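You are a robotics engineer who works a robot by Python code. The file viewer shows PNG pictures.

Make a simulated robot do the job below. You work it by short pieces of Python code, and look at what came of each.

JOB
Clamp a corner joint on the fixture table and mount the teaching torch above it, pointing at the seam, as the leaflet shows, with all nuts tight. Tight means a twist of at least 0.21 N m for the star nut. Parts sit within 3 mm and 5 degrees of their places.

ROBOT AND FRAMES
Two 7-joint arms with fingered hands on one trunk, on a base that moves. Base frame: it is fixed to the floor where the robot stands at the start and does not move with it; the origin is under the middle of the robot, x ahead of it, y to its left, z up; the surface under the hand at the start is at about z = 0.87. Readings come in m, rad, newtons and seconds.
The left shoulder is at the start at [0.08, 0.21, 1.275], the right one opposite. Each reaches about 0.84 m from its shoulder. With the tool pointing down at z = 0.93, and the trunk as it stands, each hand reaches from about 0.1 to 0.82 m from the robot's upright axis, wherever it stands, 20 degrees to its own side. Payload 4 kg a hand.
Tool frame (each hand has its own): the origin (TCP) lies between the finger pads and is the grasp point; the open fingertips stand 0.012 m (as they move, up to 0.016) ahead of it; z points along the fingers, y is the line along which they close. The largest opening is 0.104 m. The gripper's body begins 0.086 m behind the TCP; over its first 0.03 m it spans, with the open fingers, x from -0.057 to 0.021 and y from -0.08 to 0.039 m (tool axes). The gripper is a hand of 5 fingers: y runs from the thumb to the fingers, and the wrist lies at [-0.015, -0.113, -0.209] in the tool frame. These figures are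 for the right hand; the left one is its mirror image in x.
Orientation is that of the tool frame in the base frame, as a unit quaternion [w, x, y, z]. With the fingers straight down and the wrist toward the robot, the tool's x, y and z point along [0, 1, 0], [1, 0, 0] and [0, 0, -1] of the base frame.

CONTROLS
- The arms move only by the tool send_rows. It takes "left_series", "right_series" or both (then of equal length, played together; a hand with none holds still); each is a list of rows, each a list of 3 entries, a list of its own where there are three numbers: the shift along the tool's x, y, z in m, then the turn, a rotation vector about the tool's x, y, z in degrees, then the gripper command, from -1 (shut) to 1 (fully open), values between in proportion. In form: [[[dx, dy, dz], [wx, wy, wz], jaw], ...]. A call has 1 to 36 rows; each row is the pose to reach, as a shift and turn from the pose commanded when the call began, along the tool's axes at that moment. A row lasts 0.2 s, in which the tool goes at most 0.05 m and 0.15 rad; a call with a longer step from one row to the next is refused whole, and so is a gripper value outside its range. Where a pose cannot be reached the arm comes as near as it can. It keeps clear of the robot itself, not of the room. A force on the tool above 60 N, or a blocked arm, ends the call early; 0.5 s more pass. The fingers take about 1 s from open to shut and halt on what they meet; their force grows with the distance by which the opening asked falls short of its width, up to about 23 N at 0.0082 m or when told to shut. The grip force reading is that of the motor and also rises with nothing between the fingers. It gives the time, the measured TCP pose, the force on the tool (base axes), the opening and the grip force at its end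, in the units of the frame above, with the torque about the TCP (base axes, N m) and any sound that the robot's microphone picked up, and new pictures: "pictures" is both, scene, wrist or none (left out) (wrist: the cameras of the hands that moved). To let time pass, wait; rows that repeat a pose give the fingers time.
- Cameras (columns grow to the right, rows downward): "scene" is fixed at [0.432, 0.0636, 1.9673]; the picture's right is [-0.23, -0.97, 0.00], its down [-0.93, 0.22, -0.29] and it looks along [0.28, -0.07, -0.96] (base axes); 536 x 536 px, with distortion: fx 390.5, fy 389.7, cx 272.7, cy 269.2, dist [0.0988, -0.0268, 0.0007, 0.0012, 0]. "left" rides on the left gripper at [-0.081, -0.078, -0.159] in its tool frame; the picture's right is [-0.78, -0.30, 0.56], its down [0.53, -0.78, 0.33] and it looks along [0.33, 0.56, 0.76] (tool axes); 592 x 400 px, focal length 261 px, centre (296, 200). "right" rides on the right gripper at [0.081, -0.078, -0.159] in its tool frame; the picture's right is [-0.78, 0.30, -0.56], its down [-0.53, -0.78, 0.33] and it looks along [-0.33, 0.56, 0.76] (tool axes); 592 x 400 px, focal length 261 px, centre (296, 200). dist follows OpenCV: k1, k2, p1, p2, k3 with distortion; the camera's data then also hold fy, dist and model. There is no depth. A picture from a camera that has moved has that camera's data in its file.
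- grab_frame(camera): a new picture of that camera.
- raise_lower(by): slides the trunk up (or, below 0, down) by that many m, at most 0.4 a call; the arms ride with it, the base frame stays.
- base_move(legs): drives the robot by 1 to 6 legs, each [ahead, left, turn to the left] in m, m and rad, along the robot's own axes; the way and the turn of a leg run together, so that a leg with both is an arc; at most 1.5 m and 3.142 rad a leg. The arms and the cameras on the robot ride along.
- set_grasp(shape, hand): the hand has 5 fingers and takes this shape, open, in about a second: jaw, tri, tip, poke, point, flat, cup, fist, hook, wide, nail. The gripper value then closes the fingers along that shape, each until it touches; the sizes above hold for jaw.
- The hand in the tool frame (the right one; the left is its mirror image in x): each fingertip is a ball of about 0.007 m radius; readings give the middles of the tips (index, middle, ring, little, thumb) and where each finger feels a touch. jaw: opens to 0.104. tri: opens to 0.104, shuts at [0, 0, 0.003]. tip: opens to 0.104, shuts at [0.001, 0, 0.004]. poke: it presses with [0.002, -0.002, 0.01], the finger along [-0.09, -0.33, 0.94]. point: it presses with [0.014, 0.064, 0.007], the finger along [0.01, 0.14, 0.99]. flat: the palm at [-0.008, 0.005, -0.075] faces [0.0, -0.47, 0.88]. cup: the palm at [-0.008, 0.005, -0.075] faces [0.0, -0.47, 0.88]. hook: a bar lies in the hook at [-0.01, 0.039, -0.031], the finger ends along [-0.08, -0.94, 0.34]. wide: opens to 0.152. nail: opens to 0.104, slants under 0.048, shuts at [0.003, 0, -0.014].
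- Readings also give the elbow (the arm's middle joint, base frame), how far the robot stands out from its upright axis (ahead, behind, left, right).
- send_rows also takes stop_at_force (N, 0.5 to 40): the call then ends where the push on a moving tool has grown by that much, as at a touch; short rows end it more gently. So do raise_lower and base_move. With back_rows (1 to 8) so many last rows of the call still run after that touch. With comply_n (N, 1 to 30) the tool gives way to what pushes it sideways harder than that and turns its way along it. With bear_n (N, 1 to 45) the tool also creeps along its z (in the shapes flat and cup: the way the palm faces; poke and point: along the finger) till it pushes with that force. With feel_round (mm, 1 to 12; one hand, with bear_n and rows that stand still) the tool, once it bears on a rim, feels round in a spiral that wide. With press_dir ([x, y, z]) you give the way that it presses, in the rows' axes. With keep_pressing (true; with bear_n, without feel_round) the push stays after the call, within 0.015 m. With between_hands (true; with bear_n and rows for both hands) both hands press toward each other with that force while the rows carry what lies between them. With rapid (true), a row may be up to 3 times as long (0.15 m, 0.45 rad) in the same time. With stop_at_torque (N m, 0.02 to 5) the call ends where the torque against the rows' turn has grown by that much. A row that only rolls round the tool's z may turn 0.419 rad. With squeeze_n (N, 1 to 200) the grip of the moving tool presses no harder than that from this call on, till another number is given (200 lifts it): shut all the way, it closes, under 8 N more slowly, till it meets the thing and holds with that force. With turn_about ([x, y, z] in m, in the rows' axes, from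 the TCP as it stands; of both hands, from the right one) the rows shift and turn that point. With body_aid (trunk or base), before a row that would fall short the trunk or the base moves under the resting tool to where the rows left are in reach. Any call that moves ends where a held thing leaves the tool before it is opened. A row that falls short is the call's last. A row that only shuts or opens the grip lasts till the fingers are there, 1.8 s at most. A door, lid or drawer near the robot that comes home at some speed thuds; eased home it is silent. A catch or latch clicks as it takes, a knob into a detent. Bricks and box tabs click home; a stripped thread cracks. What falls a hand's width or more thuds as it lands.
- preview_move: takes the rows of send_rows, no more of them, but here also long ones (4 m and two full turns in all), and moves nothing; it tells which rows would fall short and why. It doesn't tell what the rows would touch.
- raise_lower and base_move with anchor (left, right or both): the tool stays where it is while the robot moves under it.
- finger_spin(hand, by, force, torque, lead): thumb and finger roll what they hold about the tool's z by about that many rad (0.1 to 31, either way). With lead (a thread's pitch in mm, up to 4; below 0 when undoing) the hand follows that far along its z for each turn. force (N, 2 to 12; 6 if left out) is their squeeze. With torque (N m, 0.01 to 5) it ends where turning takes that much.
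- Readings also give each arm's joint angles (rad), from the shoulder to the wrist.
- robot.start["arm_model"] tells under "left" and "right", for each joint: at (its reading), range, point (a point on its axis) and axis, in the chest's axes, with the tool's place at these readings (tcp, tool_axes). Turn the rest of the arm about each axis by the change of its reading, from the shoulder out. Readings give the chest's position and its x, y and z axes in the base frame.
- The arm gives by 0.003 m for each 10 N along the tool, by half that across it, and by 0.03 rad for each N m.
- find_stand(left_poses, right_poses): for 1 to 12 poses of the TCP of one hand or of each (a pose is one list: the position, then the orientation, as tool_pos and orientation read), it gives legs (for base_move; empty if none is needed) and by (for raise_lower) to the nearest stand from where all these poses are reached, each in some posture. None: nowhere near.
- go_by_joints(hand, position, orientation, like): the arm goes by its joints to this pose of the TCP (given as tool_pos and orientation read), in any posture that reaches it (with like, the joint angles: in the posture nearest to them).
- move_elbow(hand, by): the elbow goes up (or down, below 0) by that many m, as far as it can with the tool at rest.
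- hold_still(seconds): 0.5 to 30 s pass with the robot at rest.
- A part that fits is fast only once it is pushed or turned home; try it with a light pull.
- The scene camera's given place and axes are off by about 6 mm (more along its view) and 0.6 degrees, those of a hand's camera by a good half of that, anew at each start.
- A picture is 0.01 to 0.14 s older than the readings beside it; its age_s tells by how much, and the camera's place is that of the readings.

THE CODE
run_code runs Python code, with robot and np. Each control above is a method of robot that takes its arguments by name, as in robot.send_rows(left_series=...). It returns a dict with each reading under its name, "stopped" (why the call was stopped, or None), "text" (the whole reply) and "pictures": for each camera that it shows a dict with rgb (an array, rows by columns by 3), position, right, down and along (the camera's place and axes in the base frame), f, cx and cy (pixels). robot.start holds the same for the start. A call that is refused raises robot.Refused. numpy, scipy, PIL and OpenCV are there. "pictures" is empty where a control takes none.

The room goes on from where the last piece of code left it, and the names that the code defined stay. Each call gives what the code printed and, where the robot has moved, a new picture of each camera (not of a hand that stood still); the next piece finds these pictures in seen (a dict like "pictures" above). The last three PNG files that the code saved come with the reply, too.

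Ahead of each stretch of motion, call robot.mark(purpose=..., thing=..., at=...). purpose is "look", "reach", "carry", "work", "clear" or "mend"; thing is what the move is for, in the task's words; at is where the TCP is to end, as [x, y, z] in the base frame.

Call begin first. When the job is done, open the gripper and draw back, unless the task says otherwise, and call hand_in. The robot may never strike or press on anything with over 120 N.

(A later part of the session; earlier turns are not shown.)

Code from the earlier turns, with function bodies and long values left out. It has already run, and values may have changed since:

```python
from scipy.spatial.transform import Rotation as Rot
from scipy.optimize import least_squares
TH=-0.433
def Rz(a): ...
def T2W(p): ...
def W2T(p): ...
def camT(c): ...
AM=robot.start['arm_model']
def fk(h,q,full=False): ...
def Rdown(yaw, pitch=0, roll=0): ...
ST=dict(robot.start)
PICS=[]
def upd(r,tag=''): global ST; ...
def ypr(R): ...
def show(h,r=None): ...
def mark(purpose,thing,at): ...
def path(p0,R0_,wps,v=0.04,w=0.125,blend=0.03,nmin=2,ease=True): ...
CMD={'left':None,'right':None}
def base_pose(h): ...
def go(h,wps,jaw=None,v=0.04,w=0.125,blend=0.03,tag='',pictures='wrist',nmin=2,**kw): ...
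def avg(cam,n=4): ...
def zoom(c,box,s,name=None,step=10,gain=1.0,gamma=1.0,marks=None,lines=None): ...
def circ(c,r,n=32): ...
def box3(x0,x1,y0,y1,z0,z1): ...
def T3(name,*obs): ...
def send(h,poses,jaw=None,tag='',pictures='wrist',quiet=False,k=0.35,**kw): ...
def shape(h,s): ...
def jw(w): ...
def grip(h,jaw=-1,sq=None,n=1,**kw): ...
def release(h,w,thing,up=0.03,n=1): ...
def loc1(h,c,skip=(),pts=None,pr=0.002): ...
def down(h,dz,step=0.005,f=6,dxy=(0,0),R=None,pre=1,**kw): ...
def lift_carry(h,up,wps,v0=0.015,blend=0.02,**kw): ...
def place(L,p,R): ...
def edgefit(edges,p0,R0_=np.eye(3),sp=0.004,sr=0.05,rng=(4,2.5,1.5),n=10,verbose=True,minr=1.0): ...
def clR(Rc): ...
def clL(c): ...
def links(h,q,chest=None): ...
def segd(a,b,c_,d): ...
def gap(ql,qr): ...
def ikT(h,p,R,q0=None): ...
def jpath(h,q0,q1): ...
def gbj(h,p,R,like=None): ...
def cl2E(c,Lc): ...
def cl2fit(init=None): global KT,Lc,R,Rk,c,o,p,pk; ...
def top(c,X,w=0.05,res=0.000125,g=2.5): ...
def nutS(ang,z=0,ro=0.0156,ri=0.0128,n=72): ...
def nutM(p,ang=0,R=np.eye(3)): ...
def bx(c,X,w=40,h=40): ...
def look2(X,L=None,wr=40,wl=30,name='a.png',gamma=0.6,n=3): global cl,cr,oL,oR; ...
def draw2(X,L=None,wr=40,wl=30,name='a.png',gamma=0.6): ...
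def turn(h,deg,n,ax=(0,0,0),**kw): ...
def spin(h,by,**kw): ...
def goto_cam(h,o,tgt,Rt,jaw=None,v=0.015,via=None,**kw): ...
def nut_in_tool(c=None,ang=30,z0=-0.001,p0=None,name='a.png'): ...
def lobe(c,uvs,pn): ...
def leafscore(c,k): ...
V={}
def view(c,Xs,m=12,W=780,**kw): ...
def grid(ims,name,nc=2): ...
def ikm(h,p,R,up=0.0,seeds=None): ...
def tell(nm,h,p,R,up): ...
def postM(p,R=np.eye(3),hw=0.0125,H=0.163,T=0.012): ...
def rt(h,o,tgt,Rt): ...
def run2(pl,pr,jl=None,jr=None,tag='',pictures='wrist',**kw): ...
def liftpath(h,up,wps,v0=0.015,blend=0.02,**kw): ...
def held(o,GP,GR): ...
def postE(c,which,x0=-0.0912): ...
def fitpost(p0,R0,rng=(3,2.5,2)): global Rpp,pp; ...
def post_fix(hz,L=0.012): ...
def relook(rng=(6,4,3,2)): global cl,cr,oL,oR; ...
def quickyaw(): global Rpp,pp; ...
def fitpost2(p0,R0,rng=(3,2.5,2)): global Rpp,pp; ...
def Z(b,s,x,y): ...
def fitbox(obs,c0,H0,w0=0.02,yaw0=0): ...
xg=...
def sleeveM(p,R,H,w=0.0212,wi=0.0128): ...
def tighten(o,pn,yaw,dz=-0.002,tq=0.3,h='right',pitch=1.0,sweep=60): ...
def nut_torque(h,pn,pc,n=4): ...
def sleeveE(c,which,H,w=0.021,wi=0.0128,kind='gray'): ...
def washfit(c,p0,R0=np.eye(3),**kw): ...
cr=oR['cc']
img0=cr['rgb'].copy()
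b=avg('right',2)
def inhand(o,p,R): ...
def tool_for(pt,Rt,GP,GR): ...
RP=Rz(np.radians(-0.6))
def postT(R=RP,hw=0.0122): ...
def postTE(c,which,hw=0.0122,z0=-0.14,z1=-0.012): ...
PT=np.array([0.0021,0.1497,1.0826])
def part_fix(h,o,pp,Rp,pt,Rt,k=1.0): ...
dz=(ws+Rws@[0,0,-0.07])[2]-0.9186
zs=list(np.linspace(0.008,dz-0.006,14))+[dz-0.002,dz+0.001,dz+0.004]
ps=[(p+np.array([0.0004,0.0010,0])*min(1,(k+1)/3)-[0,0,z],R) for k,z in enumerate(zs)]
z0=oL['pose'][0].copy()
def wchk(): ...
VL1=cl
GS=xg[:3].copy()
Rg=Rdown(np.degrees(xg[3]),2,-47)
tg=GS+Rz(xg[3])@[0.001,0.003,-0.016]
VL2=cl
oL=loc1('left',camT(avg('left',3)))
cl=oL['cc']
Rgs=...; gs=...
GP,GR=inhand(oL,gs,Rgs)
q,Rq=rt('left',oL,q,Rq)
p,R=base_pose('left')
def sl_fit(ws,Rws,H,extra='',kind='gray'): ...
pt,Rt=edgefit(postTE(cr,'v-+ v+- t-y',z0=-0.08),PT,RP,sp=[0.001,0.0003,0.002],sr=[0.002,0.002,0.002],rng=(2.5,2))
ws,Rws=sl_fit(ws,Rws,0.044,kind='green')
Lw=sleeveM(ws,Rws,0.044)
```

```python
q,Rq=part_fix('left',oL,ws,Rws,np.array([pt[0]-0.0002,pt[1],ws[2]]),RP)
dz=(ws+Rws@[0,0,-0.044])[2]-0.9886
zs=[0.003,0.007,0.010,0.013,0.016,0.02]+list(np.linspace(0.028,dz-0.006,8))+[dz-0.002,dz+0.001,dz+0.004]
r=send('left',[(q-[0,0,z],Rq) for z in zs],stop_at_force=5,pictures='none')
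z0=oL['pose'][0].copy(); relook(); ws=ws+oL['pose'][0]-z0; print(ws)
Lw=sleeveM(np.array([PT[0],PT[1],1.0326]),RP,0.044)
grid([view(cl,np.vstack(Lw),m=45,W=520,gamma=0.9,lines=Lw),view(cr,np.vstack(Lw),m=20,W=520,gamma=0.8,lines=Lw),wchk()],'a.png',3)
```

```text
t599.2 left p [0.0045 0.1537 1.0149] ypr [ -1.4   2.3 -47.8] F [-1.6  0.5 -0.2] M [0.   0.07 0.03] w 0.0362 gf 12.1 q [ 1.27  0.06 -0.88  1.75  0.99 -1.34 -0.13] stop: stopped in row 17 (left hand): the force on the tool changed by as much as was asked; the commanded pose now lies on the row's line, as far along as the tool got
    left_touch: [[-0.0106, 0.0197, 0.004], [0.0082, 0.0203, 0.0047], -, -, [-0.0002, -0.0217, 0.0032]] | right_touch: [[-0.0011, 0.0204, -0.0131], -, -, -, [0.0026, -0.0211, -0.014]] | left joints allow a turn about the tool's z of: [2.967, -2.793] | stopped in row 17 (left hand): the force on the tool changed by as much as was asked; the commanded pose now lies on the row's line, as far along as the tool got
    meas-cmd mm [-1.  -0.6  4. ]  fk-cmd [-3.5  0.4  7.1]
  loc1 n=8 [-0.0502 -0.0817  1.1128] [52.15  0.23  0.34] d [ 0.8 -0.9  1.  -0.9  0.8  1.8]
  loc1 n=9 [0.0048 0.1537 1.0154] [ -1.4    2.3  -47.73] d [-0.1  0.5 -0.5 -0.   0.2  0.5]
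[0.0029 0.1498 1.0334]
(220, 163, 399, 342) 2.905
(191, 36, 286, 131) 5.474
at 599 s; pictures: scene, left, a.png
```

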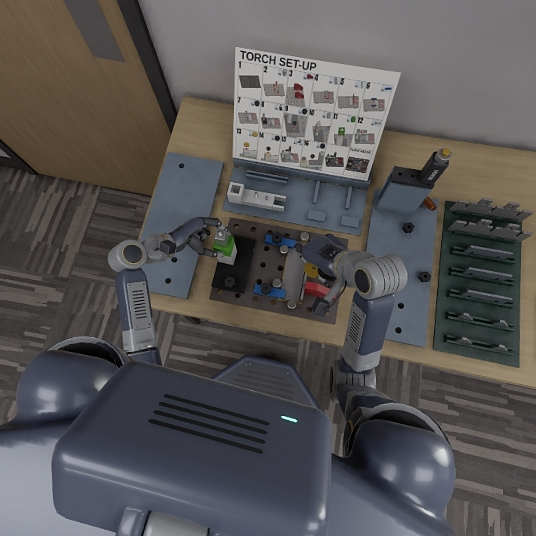

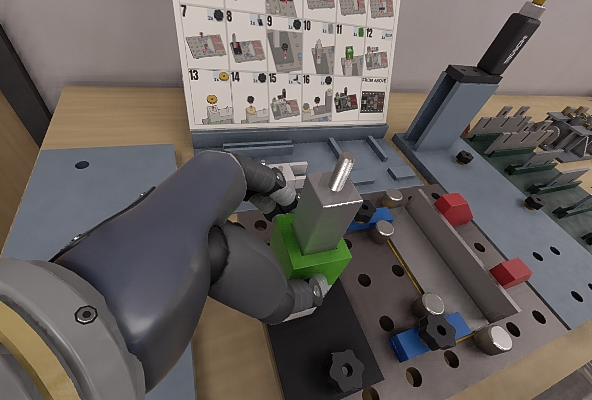

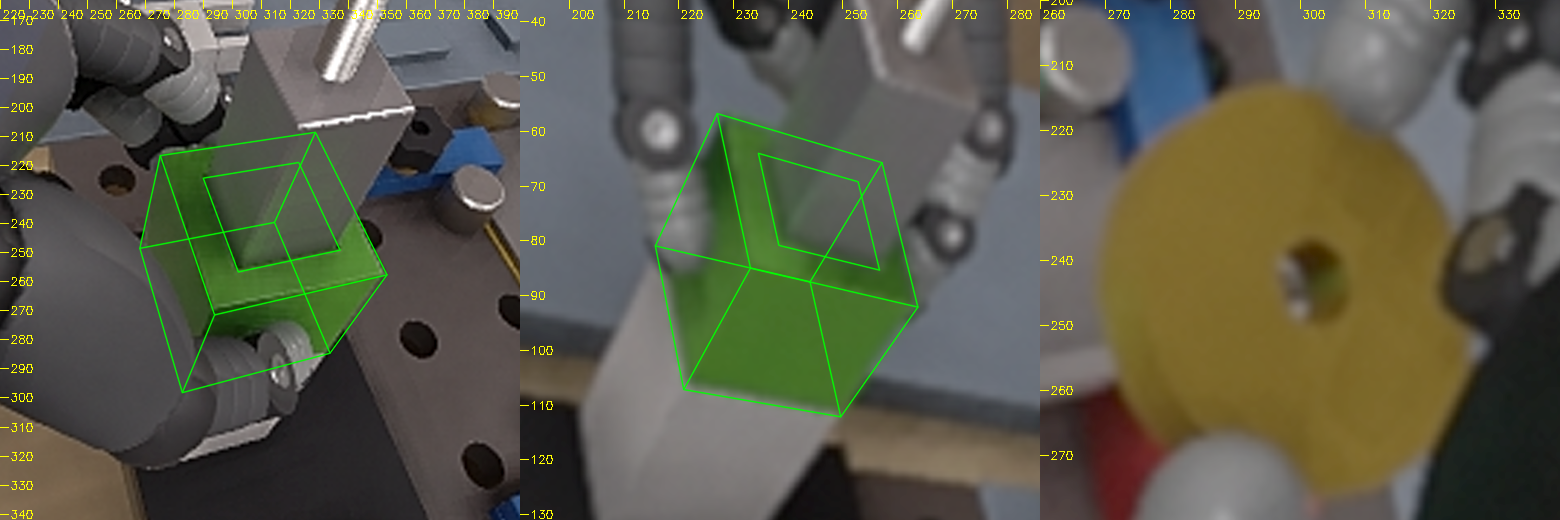

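```python
Xa=[[0.18,0.215,0.86],[0.24,0.215,0.915],[0.18,0.02,0.86],[0.24,0.02,0.9]]
V['R122']=loc1('right',camT(PICS[124]))['cc']
V['Lpost']=loc1('left',camT(PICS[199]))['cc']
grid([view(VL1,Xa,m=3,gamma=1.3,step=20),view(VL2,Xa,m=3,gamma=1.3,step=20),view(V['R122'],Xa,m=3,gamma=1.0,step=20),view(V['Lpost'],Xa,m=3,gamma=1.3,step=20)],'a.png')
```

```text
loc1 n=7 [0.0776 0.0226 0.9447] [20.09  0.49  1.46] d [ 1.4 -0.9  1.5 -0.3  0.1 -0.7]
  loc1 n=7 [0.0032 0.1503 1.0577] [ 0.32  1.89 -6.52] d [-0.4  0.6  1.5  0.8  0.5  0.7]
(186, 78, 329, 221) 5.455
(309, 78, 437, 206) 6.094
(176, 25, 360, 209) 4.239
(265, 91, 397, 223) 5.909
at 599 s; pictures: a.png
```

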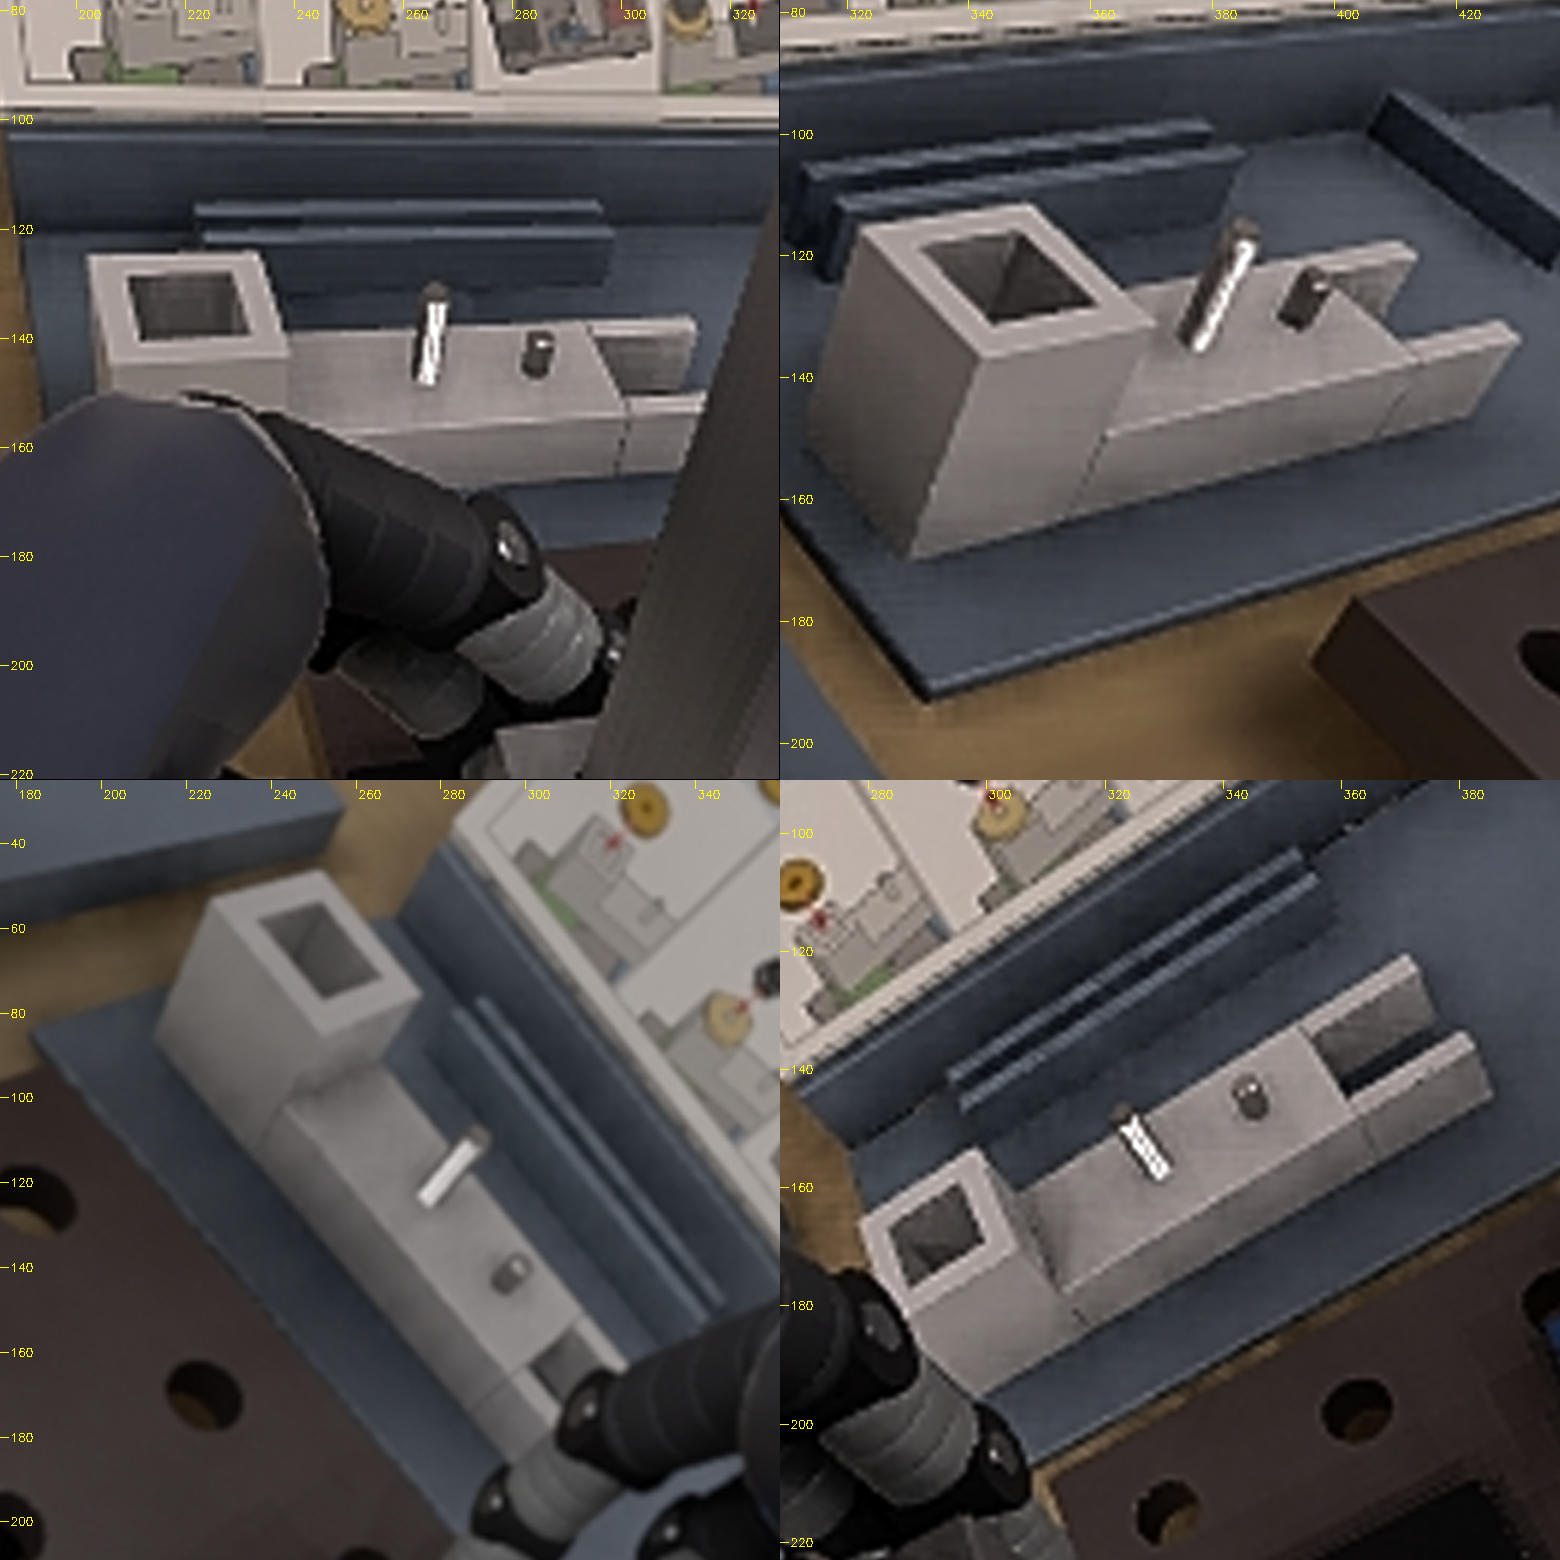

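```python
z1=lambda x,y:(VL1,Z((186,78),5.455,x,y)); z2=lambda x,y:(VL2,Z((309,78),6.094,x-780,y)); z3=lambda x,y:(V['R122'],Z((176,25),4.239,x,y-780)); z4=lambda x,y:(V['Lpost'],Z((265,91),5.909,x-780,y-780))
A={}
A['++']=T3('top ++',z1(87,255),z2(858,226),z3(321,869),z4(860,1217))
A['+-']=T3('top +-',z1(262,252),z2(1032,204),z3(421,994),z4(977,1148))
A['--']=T3('top --',z1(289,357),z2(1156,323),z3(326,1036),z4(1023,1252))
A['-+']=T3('top -+',z1(104,362),z2(982,359),z3(211,899))
A['b-+']=T3('bot -+',z2(912,560),z3(154,1037))
A['root']=T3('beam root',z2(1106,433),z3(288,1101),z4(1060,1296))
A['fk']=T3('fork root -x',z1(624,415),z2(1417,363),z3(515,1373),z4(1355,1115))
A['fe']=T3('fork end -x',z2(1521,338),z4(1474,1043))
A['fe+']=T3('fork end +x',z1(692,317),z2(1403,241),z4(1408,955))
A['st']=T3('stud top',z1(436,291),z2(1245,229),z3(478,1136),z4(1123,1112))
A['sb']=T3('stud base',z1(428,378),z2(1193,343),z3(428,1199),z4(1160,1171))
A['dt']=T3('dowel top',z1(539,339),z2(1314,277),z3(517,1264),z4(1247,1085))
A['db']=T3('dowel base',z1(535,369),z2(1296,319),z3(503,1285),z4(1255,1108))
A['in']=T3('fork inner root -x',z1(624,398),z3(527,1365),z4(1345,1099))
```

```text
top ++ [0.2402 0.1997 0.9061] [[0.1, -0.4], [0.0, 0.2], [0.6, 0.5], [-0.3, 0.6]]
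top +- [0.2387 0.1579 0.9067] [[-0.4, -0.2], [0.2, 0.0], [0.1, 0.3], [0.0, 0.0]]
top -- [0.198  0.1579 0.9057] [[0.4, -0.2], [0.0, 0.6], [-0.7, 0.4], [-0.5, -0.6]]
top -+ [0.1978 0.2004 0.9064] [[0.4, 0.1], [-0.2, 0.0], [-0.1, -0.3]]
bot -+ [0.1972 0.1991 0.858 ] [[0.0, 0.0], [0.0, -0.0]]
beam root [0.1981 0.1579 0.8803] [[0.1, -0.0], [-0.8, 0.3], [-0.2, -0.5]]
fork root -x [0.1995 0.0631 0.8792] [[0.5, -0.4], [-0.4, -0.4], [-0.9, 0.3], [-0.0, 0.1]]
fork end -x [0.1985 0.0276 0.8803] [[-0.1, -0.3], [0.2, 0.3]]
fork end +x [0.2384 0.0278 0.8806] [[0.1, -0.1], [-0.1, -0.0], [0.0, 0.1]]
stud top [0.2191 0.1165 0.9076] [[-0.0, -0.1], [0.0, 0.2], [0.6, 0.2], [-0.2, 0.3]]
stud base [0.2181 0.1162 0.8799] [[-0.4, -0.2], [0.2, 0.2], [0.1, -0.1], [0.2, -0.1]]
dowel top [0.2191 0.0847 0.8906] [[0.2, -0.1], [-0.0, 0.6], [1.1, 0.0], [-0.5, 0.5]]
dowel base [0.2188 0.0844 0.8806] [[0.0, -0.3], [-0.1, 0.1], [-0.1, -0.3], [0.3, 0.1]]
fork inner root -x [0.2049 0.0625 0.8805] [[-0.2, -0.4], [-0.3, -0.0], [0.3, -0.0]]
at 599 s; pictures: none, as the robot has not moved
```

```python
AR0=np.array([0.2187,0.179,0.858])
def armM(p,R=np.eye(3)):
    return place(box3(-0.021,0.021,-0.021,0.021,0,0.0485)+box3(-0.020,0.020,-0.116,-0.021,0,0.022)+box3(-0.02,-0.0137,-0.1513,-0.116,0,0.022)+box3(0.0137,0.02,-0.1513,-0.116,0,0.022)
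      +[[[-.0128,-.0128,.0485],[.0128,-.0128,.0485],[.0128,.0128,.0485],[-.0128,.0128,.0485],[-.0128,-.0128,.0485]],circ([0,-0.0627,0.0495],0.004),circ([0,-0.0627,0.022],0.004),circ([0,-0.0944,0.032],0.004)],p,R)
def postgap(h,q,top=1.106):
    return sorted([(round(min(segd(a[1],a[2],np.array([PT[0],PT[1],0.92]),np.array([PT[0],PT[1],1.075]))-0.018,segd(a[1],a[2],PT,np.array([PT[0],PT[1],top]))-0.004)-{'fore':0.042,'upper':0.05}.get(a[0],a[3]),3),a[0]) for a in links(h,q)])[:2]
def ik_swivel(h,p,R,q3,q0):
    lo,hi=np.array(AM[h]['range']).T; C=np.array(ST['chest axes']).T; cp=np.array(ST['chest position']); P_=C.T@(T2W(p)-cp); R_=C.T@Rz(TH)@R
    def res(q):
        pt,Rt=fk(h,q)[:2]; return np.r_[pt-P_,0.3*Rot.from_matrix(Rt@R_.T).as_rotvec(),0.02*(q[2]-q3)]
    s=least_squares(res,np.clip(q0,lo+.01,hi-.01),bounds=(lo,hi)); return s.x,np.linalg.norm(s.fun[:6])
for roll in (0,-12,-20):
    for q3 in (-0.3,-0.9,-1.5,-2.0):
        q,e=ik_swivel('left',AR0+[0,-0.046,0.018],Rdown(0,3,roll),q3,np.array([0.3,0.7,q3,0.8,0.3,-0.8,0.2]))
        L=links('left',q); print(roll,np.round(q,2),round(e,3),'elbow',np.round(L[0][2],2),'wrist',np.round(L[1][2],3),postgap('left',q))
print(np.round(ST['left_joint angles'],2),W2T(ST['left_elbow']))
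cr_=loc1('right',camT(PICS[126])); cl_=loc1('left',camT(PICS[127]))['cc']
grid([view(cr_['cc'],[cr_['pose'][0]+[0.01,0,0.04]],m=40,gamma=0.6),view(cl_,[cr_['pose'][0]+[0.01,0,0.04]],m=50,gamma=0.6)],'a.png')
```

```text
0 [ 0.    0.67 -0.3   0.75 -0.02 -0.72  0.31] 0.0 elbow [-0.2   0.21  1.11] wrist [0.094 0.148 1.079] [(np.float64(-0.037), 'fore'), (np.float64(0.026), 'hand')]
0 [ 0.22  0.77 -0.9   0.75  0.23 -0.71  0.57] 0.0 elbow [-0.18  0.27  1.13] wrist [0.094 0.148 1.079] [(np.float64(-0.02), 'fore'), (np.float64(0.026), 'hand')]
0 [ 0.32  0.96 -1.5   0.75  0.51 -0.63  0.89] 0.0 elbow [-0.14  0.3   1.18] wrist [0.094 0.148 1.079] [(np.float64(-0.001), 'fore'), (np.float64(0.026), 'hand')]
0 [ 0.28  1.16 -2.    0.75  0.78 -0.51  1.19] 0.0 elbow [-0.11  0.3   1.24] wrist [0.094 0.148 1.079] [(np.float64(0.011), 'fore'), (np.float64(0.026), 'hand')]
-12 [ 0.1   0.66 -0.3   0.74  0.33 -0.67  0.1 ] 0.0 elbow [-0.2   0.23  1.11] wrist [0.095 0.191 1.071] [(np.float64(-0.007), 'fore'), (np.float64(0.036), 'hand')]
-12 [ 0.31  0.75 -0.9   0.74  0.56 -0.59  0.36] 0.0 elbow [-0.19  0.28  1.13] wrist [0.095 0.191 1.071] [(np.float64(0.01), 'fore'), (np.float64(0.036), 'hand')]
-12 [ 0.41  0.94 -1.5   0.74  0.82 -0.46  0.67] 0.0 elbow [-0.15  0.32  1.18] wrist [0.095 0.191 1.071] [(np.float64(0.022), 'fore'), (np.float64(0.036), 'hand')]
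-12 [ 0.37  1.14 -2.    0.74  1.05 -0.3   0.99] 0.0 elbow [-0.12  0.32  1.24] wrist [0.095 0.191 1.071] [(np.float64(0.029), 'fore'), (np.float64(0.036), 'hand')]
-20 [ 0.15  0.67 -0.3   0.7   0.59 -0.65 -0.07] 0.0 elbow [-0.2   0.24  1.11] wrist [0.095 0.219 1.061] [(np.float64(0.015), 'fore'), (np.float64(0.05), 'hand')]
-20 [ 0.35  0.76 -0.9   0.7   0.86 -0.54  0.14] 0.0 elbow [-0.19  0.29  1.13] wrist [0.095 0.219 1.061] [(np.float64(0.03), 'fore'), (np.float64(0.05), 'hand')]
-20 [ 0.44  0.94 -1.5   0.7   1.2  -0.37  0.36] 0.0 elbow [-0.16  0.33  1.18] wrist [0.095 0.219 1.061] [(np.float64(0.041), 'fore'), (np.float64(0.05), 'hand')]
-20 [ 0.41  1.12 -2.    0.7   1.61 -0.19  0.48] 0.0 elbow [-0.12  0.33  1.23] wrist [0.095 0.219 1.061] [(np.float64(0.046), 'fore'), (np.float64(0.05), 'hand')]
[ 1.27  0.06 -0.88  1.75  0.99 -1.34 -0.13] [-0.3822  0.2171  1.0555]
  loc1 n=7 [0.0855 0.0118 0.9445] [33.42  0.98  2.51] d [ 0.  -0.2  1.  -0.  -0.5 -0.6]
  loc1 n=17 [0.0297 0.2304 1.0199] [-54.89   7.88   0.16] d [-0.3  0.2  0.1 -0.1 -0.5  0.2]
(294, 183, 374, 263) 9.75
(272, 35, 372, 135) 7.8
at 599 s; pictures: a.png
```

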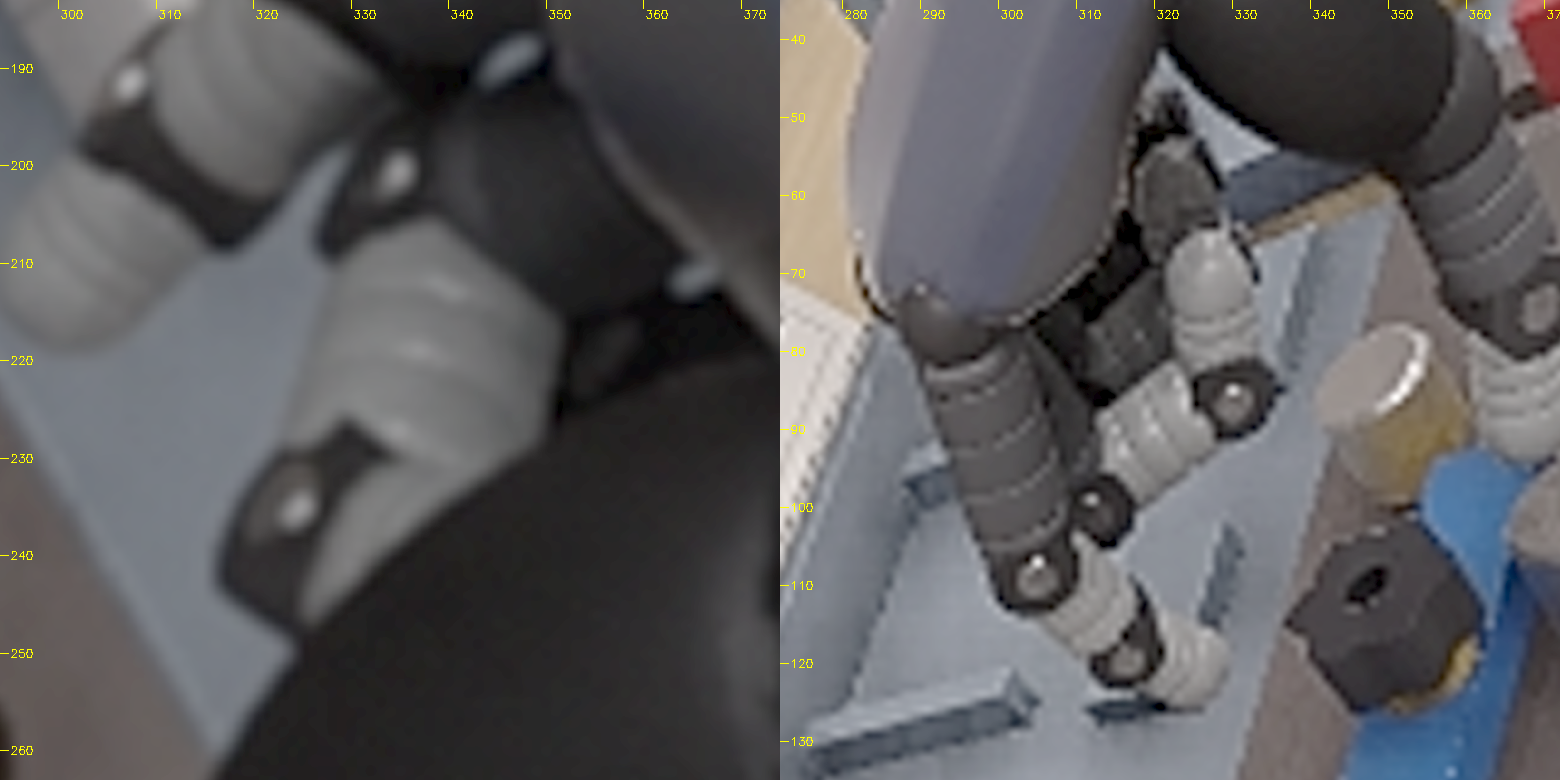

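```python
print(T3('rail',z1(200,230),z2(833,203),z4(960,1103)))
release('left',0.064,'green sleeve',up=0.0)
p,R=base_pose('left'); Ra=Rdown(0,2,-17); tga=AR0+[0,-0.052,0.0185]
hov=tga+[0,0.004,0.085]
wps=[(p+[0,0.035,0.004],R),(p+[0.01,0.075,0.012],R),(np.array([0.12,0.255,1.02]),Rdown(0,2,-36)),(np.array([0.205,0.2,0.995]),Rdown(0,2,-23)),(hov,Ra)]
ps=path(p,R,wps,v=0.035,blend=0.025); q=np.array(ST['left_joint angles'])
for p_,R_ in ps:
    q,e=ik_swivel('left',p_,R_,-0.9,q); print(np.round(p_,3),round(e,3),postgap('left',q))
```

```text
rail [0.2921 0.1643 0.8757] [[0.2, 0.4], [-0.0, -0.2], [-0.2, -0.1]]
[0.2921 0.1643 0.8757]
[0.005 0.162 1.016] 0.0 [(np.float64(-0.023), 'fing'), (np.float64(0.019), 'hand')]
[0.006 0.187 1.019] 0.0 [(np.float64(-0.003), 'fing'), (np.float64(0.044), 'hand')]
[0.014 0.217 1.024] 0.0 [(np.float64(0.028), 'fing'), (np.float64(0.075), 'hand')]
[0.037 0.234 1.025] 0.0 [(np.float64(0.054), 'fing'), (np.float64(0.092), 'hand')]
[0.07  0.242 1.023] 0.0 [(np.float64(0.079), 'fing'), (np.float64(0.106), 'hand')]
[0.102 0.25  1.021] 0.0 [(np.float64(0.107), 'fing'), (np.float64(0.123), 'hand')]
[0.132 0.246 1.016] 0.0 [(np.float64(0.124), 'cam'), (np.float64(0.128), 'fing')]
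[0.159 0.23  1.008] 0.0 [(np.float64(0.11), 'cam'), (np.float64(0.129), 'hand')]
[0.187 0.212 1.   ] 0.0 [(np.float64(0.107), 'cam'), (np.float64(0.125), 'hand')]
[0.206 0.19  0.99 ] 0.0 [(np.float64(0.106), 'cam'), (np.float64(0.113), 'fore')]
[0.213 0.161 0.976] 0.0 [(np.float64(0.081), 'fore'), (np.float64(0.091), 'hand')]
[0.217 0.138 0.965] 0.0 [(np.float64(0.058), 'fore'), (np.float64(0.074), 'hand')]
[0.219 0.131 0.961] 0.0 [(np.float64(0.051), 'fore'), (np.float64(0.069), 'hand')]
at 601 s; pictures: scene, left
```

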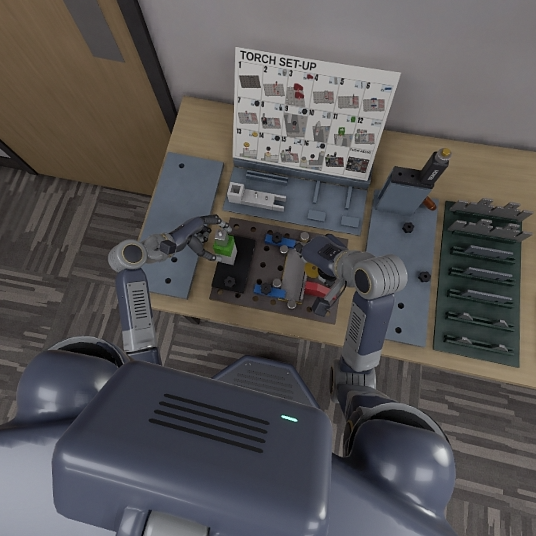

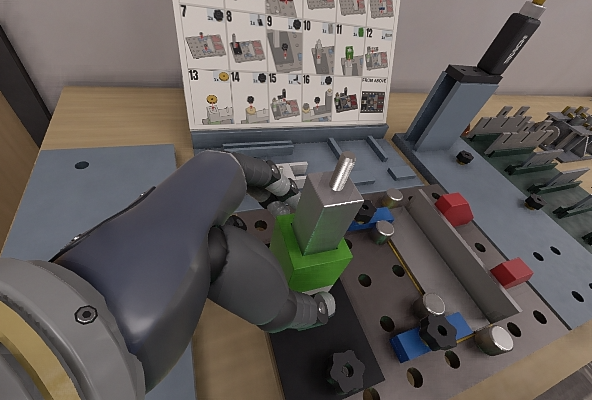

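```python
mark('reach','white arm',tga)
r=send('left',ps,pictures='none')
print(postgap('left',np.array(ST['left_joint angles'])),W2T(ST['left_elbow']))
shape('left','jaw')
oL=loc1('left',camT(avg('left',3))); cl=oL['cc']
La=armM(AR0); grid([view(cl,np.vstack(La),m=25,gamma=1.0,lines=La,step=20)],'a.png',1)
q0=np.array(ST['left_joint angles']); q,e=ik_swivel('left',tga,Ra,q0[2],q0); print(postgap('left',q))
```

```text
t604.4 left p [0.2192 0.1307 0.9607] ypr [  0.1   2.2 -17. ] F [ 0.4 -0.5 -0.2] M [0. 0. 0.] w 0.0638 gf 0.0 q [ 0.44  0.8  -0.93  1.02  0.65 -0.83  0.39] stop: None
    right_touch: [[0.0, 0.0205, -0.0135], -, -, -, [0.0033, -0.0204, -0.0141]] | left joints allow a turn about the tool's z of: [1.047, -1.571]
    meas-cmd mm [ 0.5 -0.3 -0.8]  fk-cmd [-1.3  1.1 -0.1]
[(np.float64(0.051), 'fore'), (np.float64(0.068), 'hand')] [-0.1863  0.3086  1.1397]
jaw 0.1025 [[-0.0057, 0.0562, 0.0039], [0.0109, 0.0583, 0.0039], [0.027, 0.0522, 0.0008], [0.0435, 0.0469, -0.0148], [0.0001, -0.0602, 0.0015]]
  loc1 n=0 [0.2203 0.1315 0.9608] [  0.1    2.16 -16.89] d [0. 0. 0. 0. 0. 0.]
(222, 152, 464, 394) 3.223
[(np.float64(0.02), 'fore'), (np.float64(0.044), 'hand')]
at 605 s; pictures: scene, left, a.png
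```

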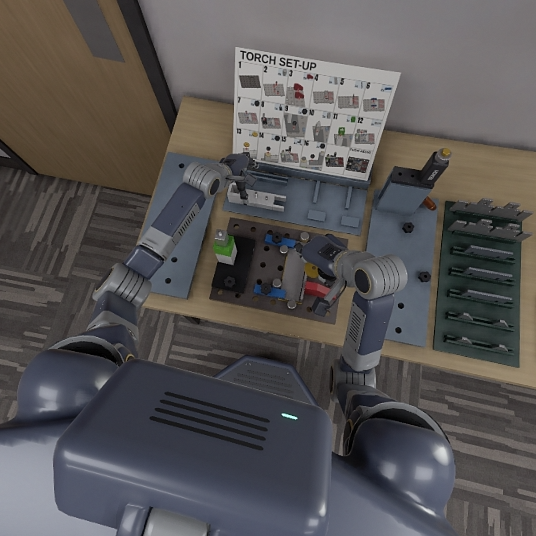

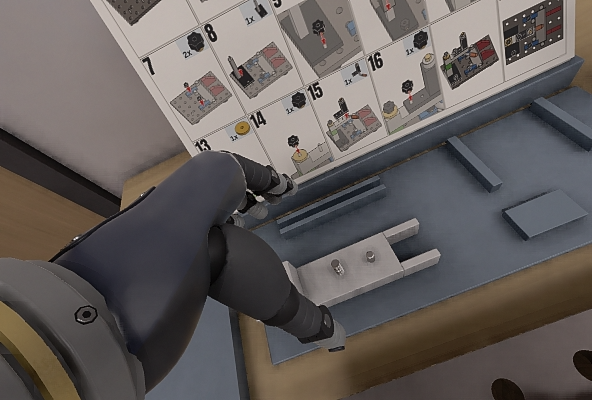

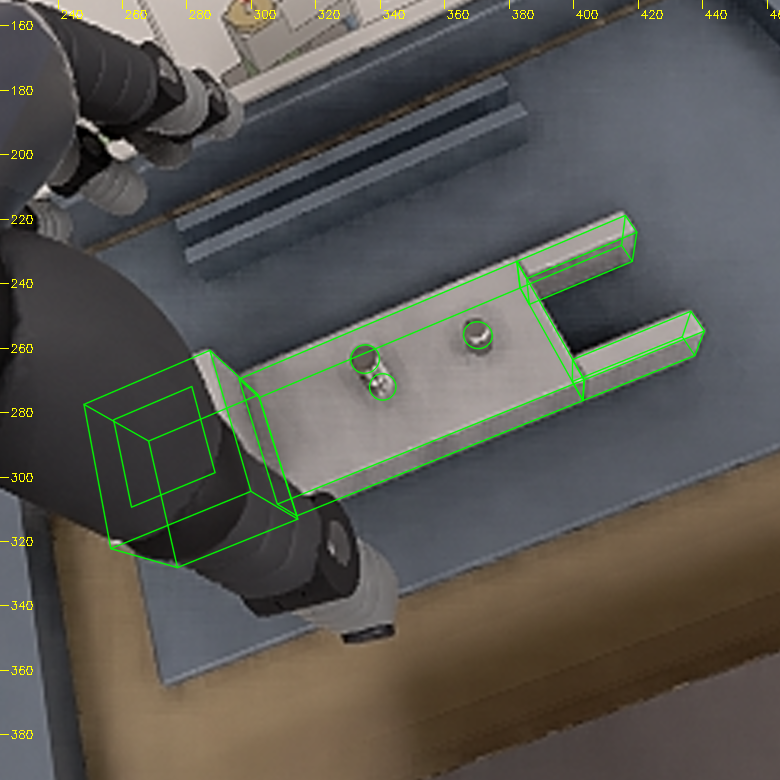

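```python
VL3=cl
r=upd(robot.move_elbow(hand='left',by=0.06)); CMD['left']=None; show('left'); print(W2T(ST['left_elbow']))
oL=loc1('left',camT(avg('left',3))); cl=oL['cc']
def armE(c,which):
    w=0.020;h=0.022;H=0.0485;s=0.021;i=0.0128
    E={'b+x':([w,-0.15,h],[w,-0.025,h]),'b-x':([-w,-0.15,h],[-w,-0.03,h]),'l-x':([-w,-0.15,0],[-w,-0.03,0]),'root':([-0.013,-0.116,h],[0.013,-0.116,h]),
       'p+':([0.0137,-0.15,0],[0.0137,-0.125,0]),'p-':([-0.0137,-0.15,h],[-0.0137,-0.118,h]),'e-':([-w,-0.1513,h],[-0.0137,-0.1513,h]),'e+':([w,-0.1513,h],[0.0137,-0.1513,h]),
       'b+xf':([w,-0.15,h],[w,-0.075,h]),'b-xf':([-w,-0.15,h],[-w,-0.07,h]),'l-xf':([-w,-0.15,0],[-w,-0.075,0]),'l-xs':([-s,-s,0],[-s,s,0]),
       'dow':(circ([0,-0.0944,0.032],0.004),None),'stud':(circ([0,-0.0627,0.0495],0.004),None),
       't-y':([-s,-s,H],[s,-s,H]),'t+x':([s,-s,H],[s,s,H]),'t-x':([-s,-s,H],[-s,s,H]),'t+y':([-s,s,H],[s,s,H]),'v-+':([-s,s,0],[-s,s,H]),
       'le-':([-w,-0.1513,0],[-0.0137,-0.1513,0]),'le+':([w,-0.1513,0],[0.0137,-0.1513,0]),'ve-':([-w,-0.1513,0],[-w,-0.1513,h]),'ve+':([w,-0.1513,0],[w,-0.1513,h])}
    return [(c,'gray')+E[k] for k in which.split()]
ar,Rar=edgefit(armE(cl,'b+x l-x root p- e- e+'),AR0,sp=[0.003,0.003,0.0005],sr=[0.002,0.002,0.02])
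tga=ar+Rar@[0.0008,-0.052,0.0185]
q,Rq=rt('left',oL,tga,Rar@Ra)
q0=np.array(ST['left_joint angles']); print(postgap('left',ik_swivel('left',tga,Ra,q0[2],q0)[0]))
r=go('left',[(q+[0,0.002,0.035],Rq),(q+[0,0,0.006],Rq)],jaw=jw(0.06),v=0.02,blend=0.01,pictures='none')
print(postgap('left',np.array(ST['left_joint angles'])),W2T(ST['left_elbow']))
oL=loc1('left',camT(avg('left',3))); cl=oL['cc']
tips=np.array(ST['left_fingertips']); TP=oL['pose'][0]+tips@oL['pose'][1].T; print(np.round((TP-ar)*1000,1))
La=armM(ar,Rar); grid([view(cl,np.vstack(La),m=25,gamma=1.0,lines=La,step=20)],'a.png',1)
```

```text
t606.4 left p [0.2195 0.1309 0.9607] ypr [  0.1   2.4 -17. ] F [ 0.5 -0.2  0.5] M [-0.   -0.01  0.  ] w 0.1028 gf 0.0 q [ 0.56  1.03 -1.46  1.01  0.91 -0.65  0.66] stop: None
    right_touch: [[0.0, 0.02, -0.0135], -, -, -, [0.0017, -0.0215, -0.0138]]
[-0.1584  0.3584  1.1994]
  loc1 n=0 [0.2205 0.1319 0.961 ] [  0.13   2.27 -16.85] d [0. 0. 0. 0. 0. 0.]
edgefit [0.2191 0.179  0.8586] rot deg [-0.    0.05  0.13] sd [0.6 0.2 0.8] [0.1 0.1 0.2] res [(10, -0.9), (10, 1.1), (10, -0.3), (10, -0.1), (10, 0.2), (10, -0.1)]
[(np.float64(0.031), 'fore'), (np.float64(0.045), 'hand')]
t608.2 left p [0.2209 0.1273 0.883 ] ypr [  0.1   2.  -17. ] F [ 0.1 -1.4  0.1] M [ 0.01  0.   -0.04] w 0.0607 gf 0.1 q [ 0.44  0.94 -1.47  0.76  0.97 -0.46  0.54] stop: None
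    right_touch: [[-0.0004, 0.0199, -0.0134], -, -, -, [0.0015, -0.0211, -0.014]] | left joints allow a turn about the tool's z of: [0.0, -1.222]
    meas-cmd mm [1.9 1.4 0.2]  fk-cmd [-1.6  2.5  1.1]
[(np.float64(0.033), 'fore'), (np.float64(0.043), 'hand')] [-0.1573  0.3297  1.1755]
  loc1 n=0 [0.2199 0.1256 0.883 ] [  0.07   1.95 -16.99] d [0. 0. 0. 0. 0. 0.]
[[ 37.7 -60.2  23.8]
 [ 37.9 -43.4  18.4]
 [ 38.7 -27.2  17.9]
 [ 39.   -9.7  25.6]
 [-36.6 -53.9  20.1]]
(165, 94, 470, 399) 2.557
at 608 s; pictures: scene, left, a.png
```

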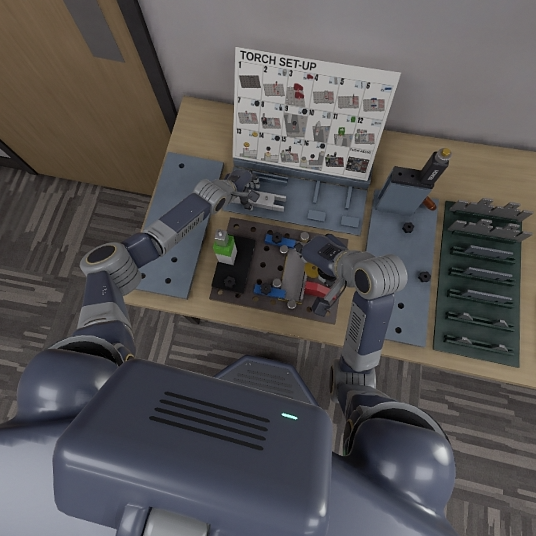

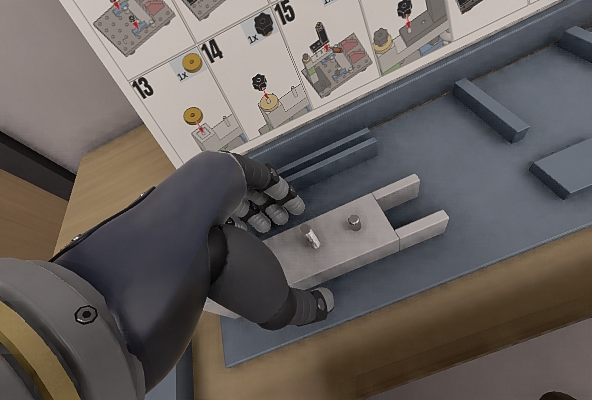

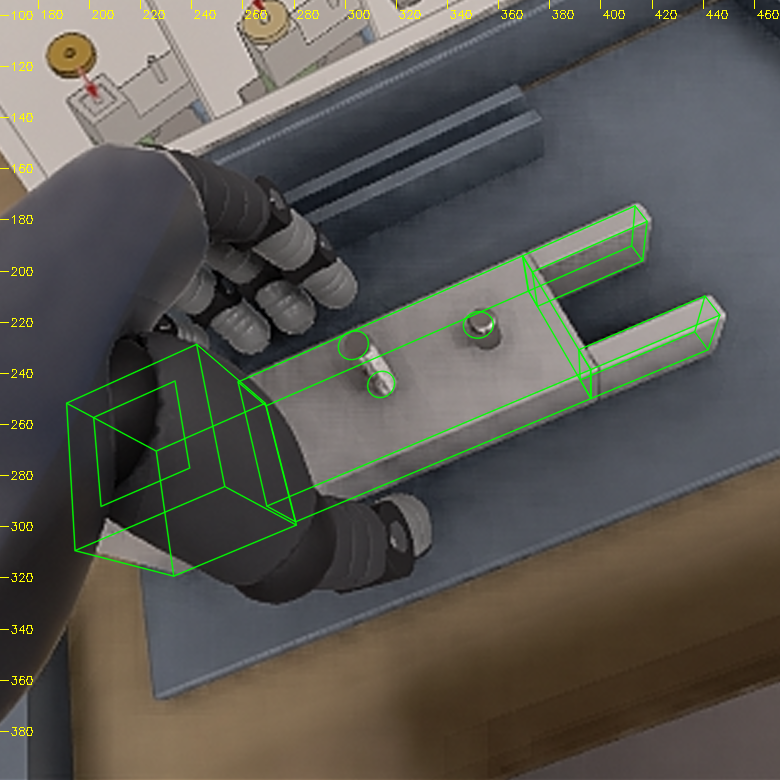

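```python
r=down('left',0.007,0.0035,3,dxy=(0,0.0008),pictures='none')
r=grip('left',-1,sq=18,pictures='none')
oL=loc1('left',camT(avg('left',3))); cl=oL['cc']
def armM(p,R=np.eye(3),w=0.021):
    return place(box3(-0.021,0.021,-0.021,0.021,0,0.0485)+box3(-w,w,-0.116,-0.021,0,0.022)+box3(-w,-0.0137,-0.1513,-0.116,0,0.022)+box3(0.0137,w,-0.1513,-0.116,0,0.022)
      +[[[-.0128,-.0128,.0485],[.0128,-.0128,.0485],[.0128,.0128,.0485],[-.0128,.0128,.0485],[-.0128,-.0128,.0485]],circ([0,-0.0627,0.0495],0.004),circ([0,-0.0627,0.022],0.004),circ([0,-0.0944,0.032],0.004)],p,R)
def armE(c,which):
    w=0.021;h=0.022;H=0.0485;s=0.021;i=0.0128
    E={'b+x':([w,-0.15,h],[w,-0.025,h]),'b-x':([-w,-0.15,h],[-w,-0.03,h]),'l-x':([-w,-0.15,0],[-w,-0.03,0]),'root':([-0.013,-0.116,h],[0.013,-0.116,h]),
       'p+':([0.0137,-0.15,0],[0.0137,-0.125,0]),'p-':([-0.0137,-0.15,h],[-0.0137,-0.118,h]),'e-':([-w,-0.1513,h],[-0.0137,-0.1513,h]),'e+':([w,-0.1513,h],[0.0137,-0.1513,h]),
       'b+xf':([w,-0.15,h],[w,-0.075,h]),'b-xf':([-w,-0.15,h],[-w,-0.07,h]),'l-xf':([-w,-0.15,0],[-w,-0.075,0]),'l-xs':([-s,-s,0],[-s,s,0]),
       'dow':(circ([0,-0.0944,0.032],0.004),None),'stud':(circ([0,-0.0627,0.0495],0.004),None),
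       't-y':([-s,-s,H],[s,-s,H]),'t+x':([s,-s,H],[s,s,H]),'t-x':([-s,-s,H],[-s,s,H]),'t+y':([-s,s,H],[s,s,H]),'v-+':([-s,s,0],[-s,s,H]),
       'le-':([-w,-0.1513,0],[-0.0137,-0.1513,0]),'le+':([w,-0.1513,0],[0.0137,-0.1513,0]),'ve-':([-w,-0.1513,0],[-w,-0.1513,h]),'ve+':([w,-0.1513,0],[w,-0.1513,h])}
    return [(c,'gray')+E[k] for k in which.split()]
ar,Rar=edgefit(armE(cl,'b+xf l-xf root p- e- e+ dow'),ar,Rar,sp=[0.003,0.003,0.001],sr=[0.004,0.004,0.05],rng=(6,4,2.5,2))
La=armM(ar,Rar); grid([view(cl,np.vstack(La),m=25,gamma=1.0,lines=La,step=20)],'a.png',1)
```

```text
t609.3 left p [0.2207 0.1282 0.8749] ypr [  0.1   2.1 -17. ] F [ 0.1 -0.3  0.4] M [-0.    0.01 -0.01] w 0.0607 gf 0.1 q [ 0.44  0.93 -1.46  0.74  0.99 -0.44  0.52] stop: None
    right_touch: [[0.0001, 0.0197, -0.0125], -, -, -, [0.0015, -0.0207, -0.0132]] | left joints allow a turn about the tool's z of: [0.0, -1.222]
    meas-cmd mm [ 1.  1. -1.]  fk-cmd [-2.9  2.2  1.1]
t611.0 left p [0.2204 0.1283 0.8748] ypr [ -0.1   2.1 -16.9] F [ 1.  -0.7 -0.8] M [ 0.04 -0.01 -0.09] w 0.0354 gf 18.3 q [ 0.44  0.93 -1.46  0.74  0.99 -0.44  0.51] stop: None
    left_mean force: [0.16, -0.35, -0.08] | left_touch: [[-0.006, 0.0203, 0.0046], [0.0105, 0.0191, 0.0042], [0.0267, 0.0192, -0.0001], [0.0423, 0.0196, -0.0117], [-0.0008, -0.0215, 0.0027]] | right_mean force: [0.02, 0.01, -0.94] | right_touch: [[-0.0001, 0.0204, -0.0131], -, -, -, [0.0017, -0.0213, -0.0139]] | left joints allow a turn about the tool's z of: [0.0, -1.222]
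    meas-cmd mm [ 0.4  0.7 -0.7]  fk-cmd [-3.4  2.   1.4]
    tips [[-0.0061, 0.0239, 0.0038], [0.0113, 0.0241, 0.0039], [0.028, 0.0242, 0.0007], [0.0429, 0.0235, -0.0128], [-0.0006, -0.0269, 0.0027]]
  loc1 n=0 [0.2179 0.1284 0.8762] [ -0.08   2.02 -16.82] d [0. 0. 0. 0. 0. 0.]
edgefit [0.2165 0.1786 0.8586] rot deg [0.21 1.83 0.32] sd [0.4 0.2 0.7] [0.2 0.3 0.2] res [(10, -0.0), (10, 0.3), (10, -0.2), (10, 0.3), (10, 0.1), (10, -0.1), (33, 0.4)]
(164, 84, 478, 398) 2.484
at 611 s; pictures: scene, left, a.png
```

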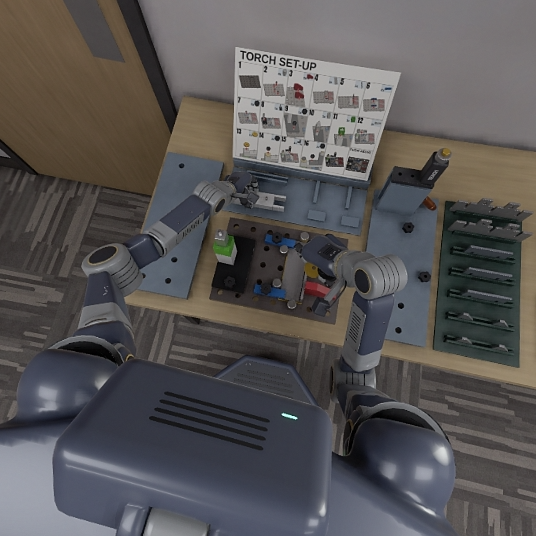

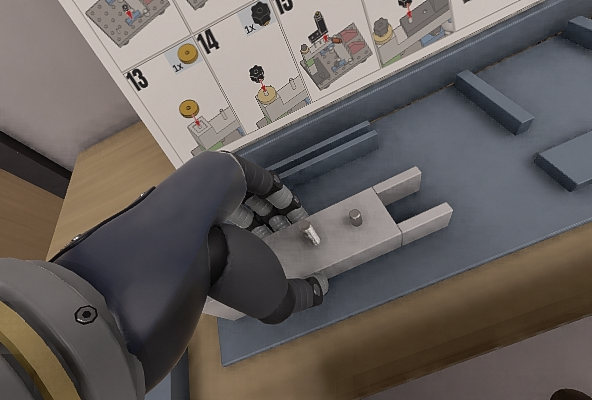

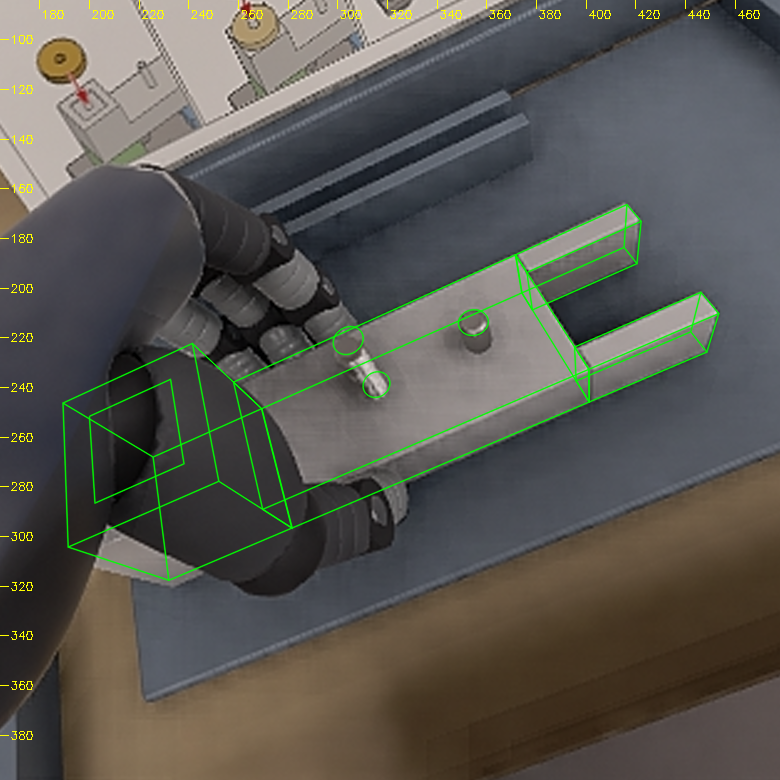

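```python
Rar=Rz(np.radians(0.3)); ar=ar+[0.0004,0,0]
GP,GR=inhand(oL,ar,Rar)
q,Rq=tool_for(PT+[0,0,0.030],RP,GP,GR); q,Rq=rt('left',oL,q,Rq); print(q,ypr(Rq))
p,R=base_pose('left')
print(gap(ik_swivel('left',q,Rq,-1.3,np.array([0.9,0.6,-1.3,2,0.5,-1.4,0.7]))[0],np.array(ST['right_joint angles'])))
mark('carry','white arm',[0.002,0.0995,1.051])
r=lift_carry('left',0.025,[(p+[-0.005,0,0.15],R),(np.array([0.13,0.118,1.15]),Rq),(q+[0.03,0,0.028],Rq),(q+[0,0,0.018],Rq),(q,Rq)],v0=0.015,blend=0.03,pictures='none')
relook(); ar,Rar=held(oL,GP,GR); La=armM(ar,Rar)
grid([view(cl,np.vstack(La),m=15,gamma=1.0,lines=La,step=20),view(cr,np.vstack(La+[circ(PT,0.02)]),m=15,gamma=0.8,lines=La+postT(),step=20)],'a.png')
```

```text
[0.0045 0.0988 1.1293] [ -0.8325   2.0632 -17.0185]
[(np.float64(0.11), 'fing', 'fing'), (np.float64(0.123), 'cam', 'hand'), (np.float64(0.133), 'fing', 'hand')]
t614.7 left p [0.0057 0.0998 1.1314] ypr [ -0.6   1.8 -17. ] F [-0.7  0.3 -4.1] M [ 0.01  0.02 -0.03] w 0.033 gf 18.2 q [ 0.96  1.18 -1.5   2.14  0.76 -1.29  1.22] stop: None
    left_touch: [[-0.0057, 0.0199, 0.0033], [0.0115, 0.0183, 0.004], [0.0267, 0.0188, -0.0001], [0.0419, 0.0178, -0.0128], [0.0002, -0.0214, 0.0033]] | right_touch: [[-0.0005, 0.0196, -0.0128], -, -, -, [0.0004, -0.0214, -0.014]] | left joints allow a turn about the tool's z of: [3.84, -1.92]
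    meas-cmd mm [1.3 1.1 2.1]  fk-cmd [-4.2  2.1  3.5]
  loc1 n=8 [-0.0495 -0.0811  1.1127] [52.11  0.14  0.31] d [ 1.3 -1.   1.5  0.3 -1.1 -1.3]
  loc1 n=6 [0.0041 0.1001 1.1313] [ -0.64   1.93 -16.93] d [-0.5  0.4  0.5  0.3  0.4  0.5]
(173, 93, 467, 387) 2.653
(179, -70, 415, 166) 3.305
at 615 s; pictures: scene, left, a.png
```

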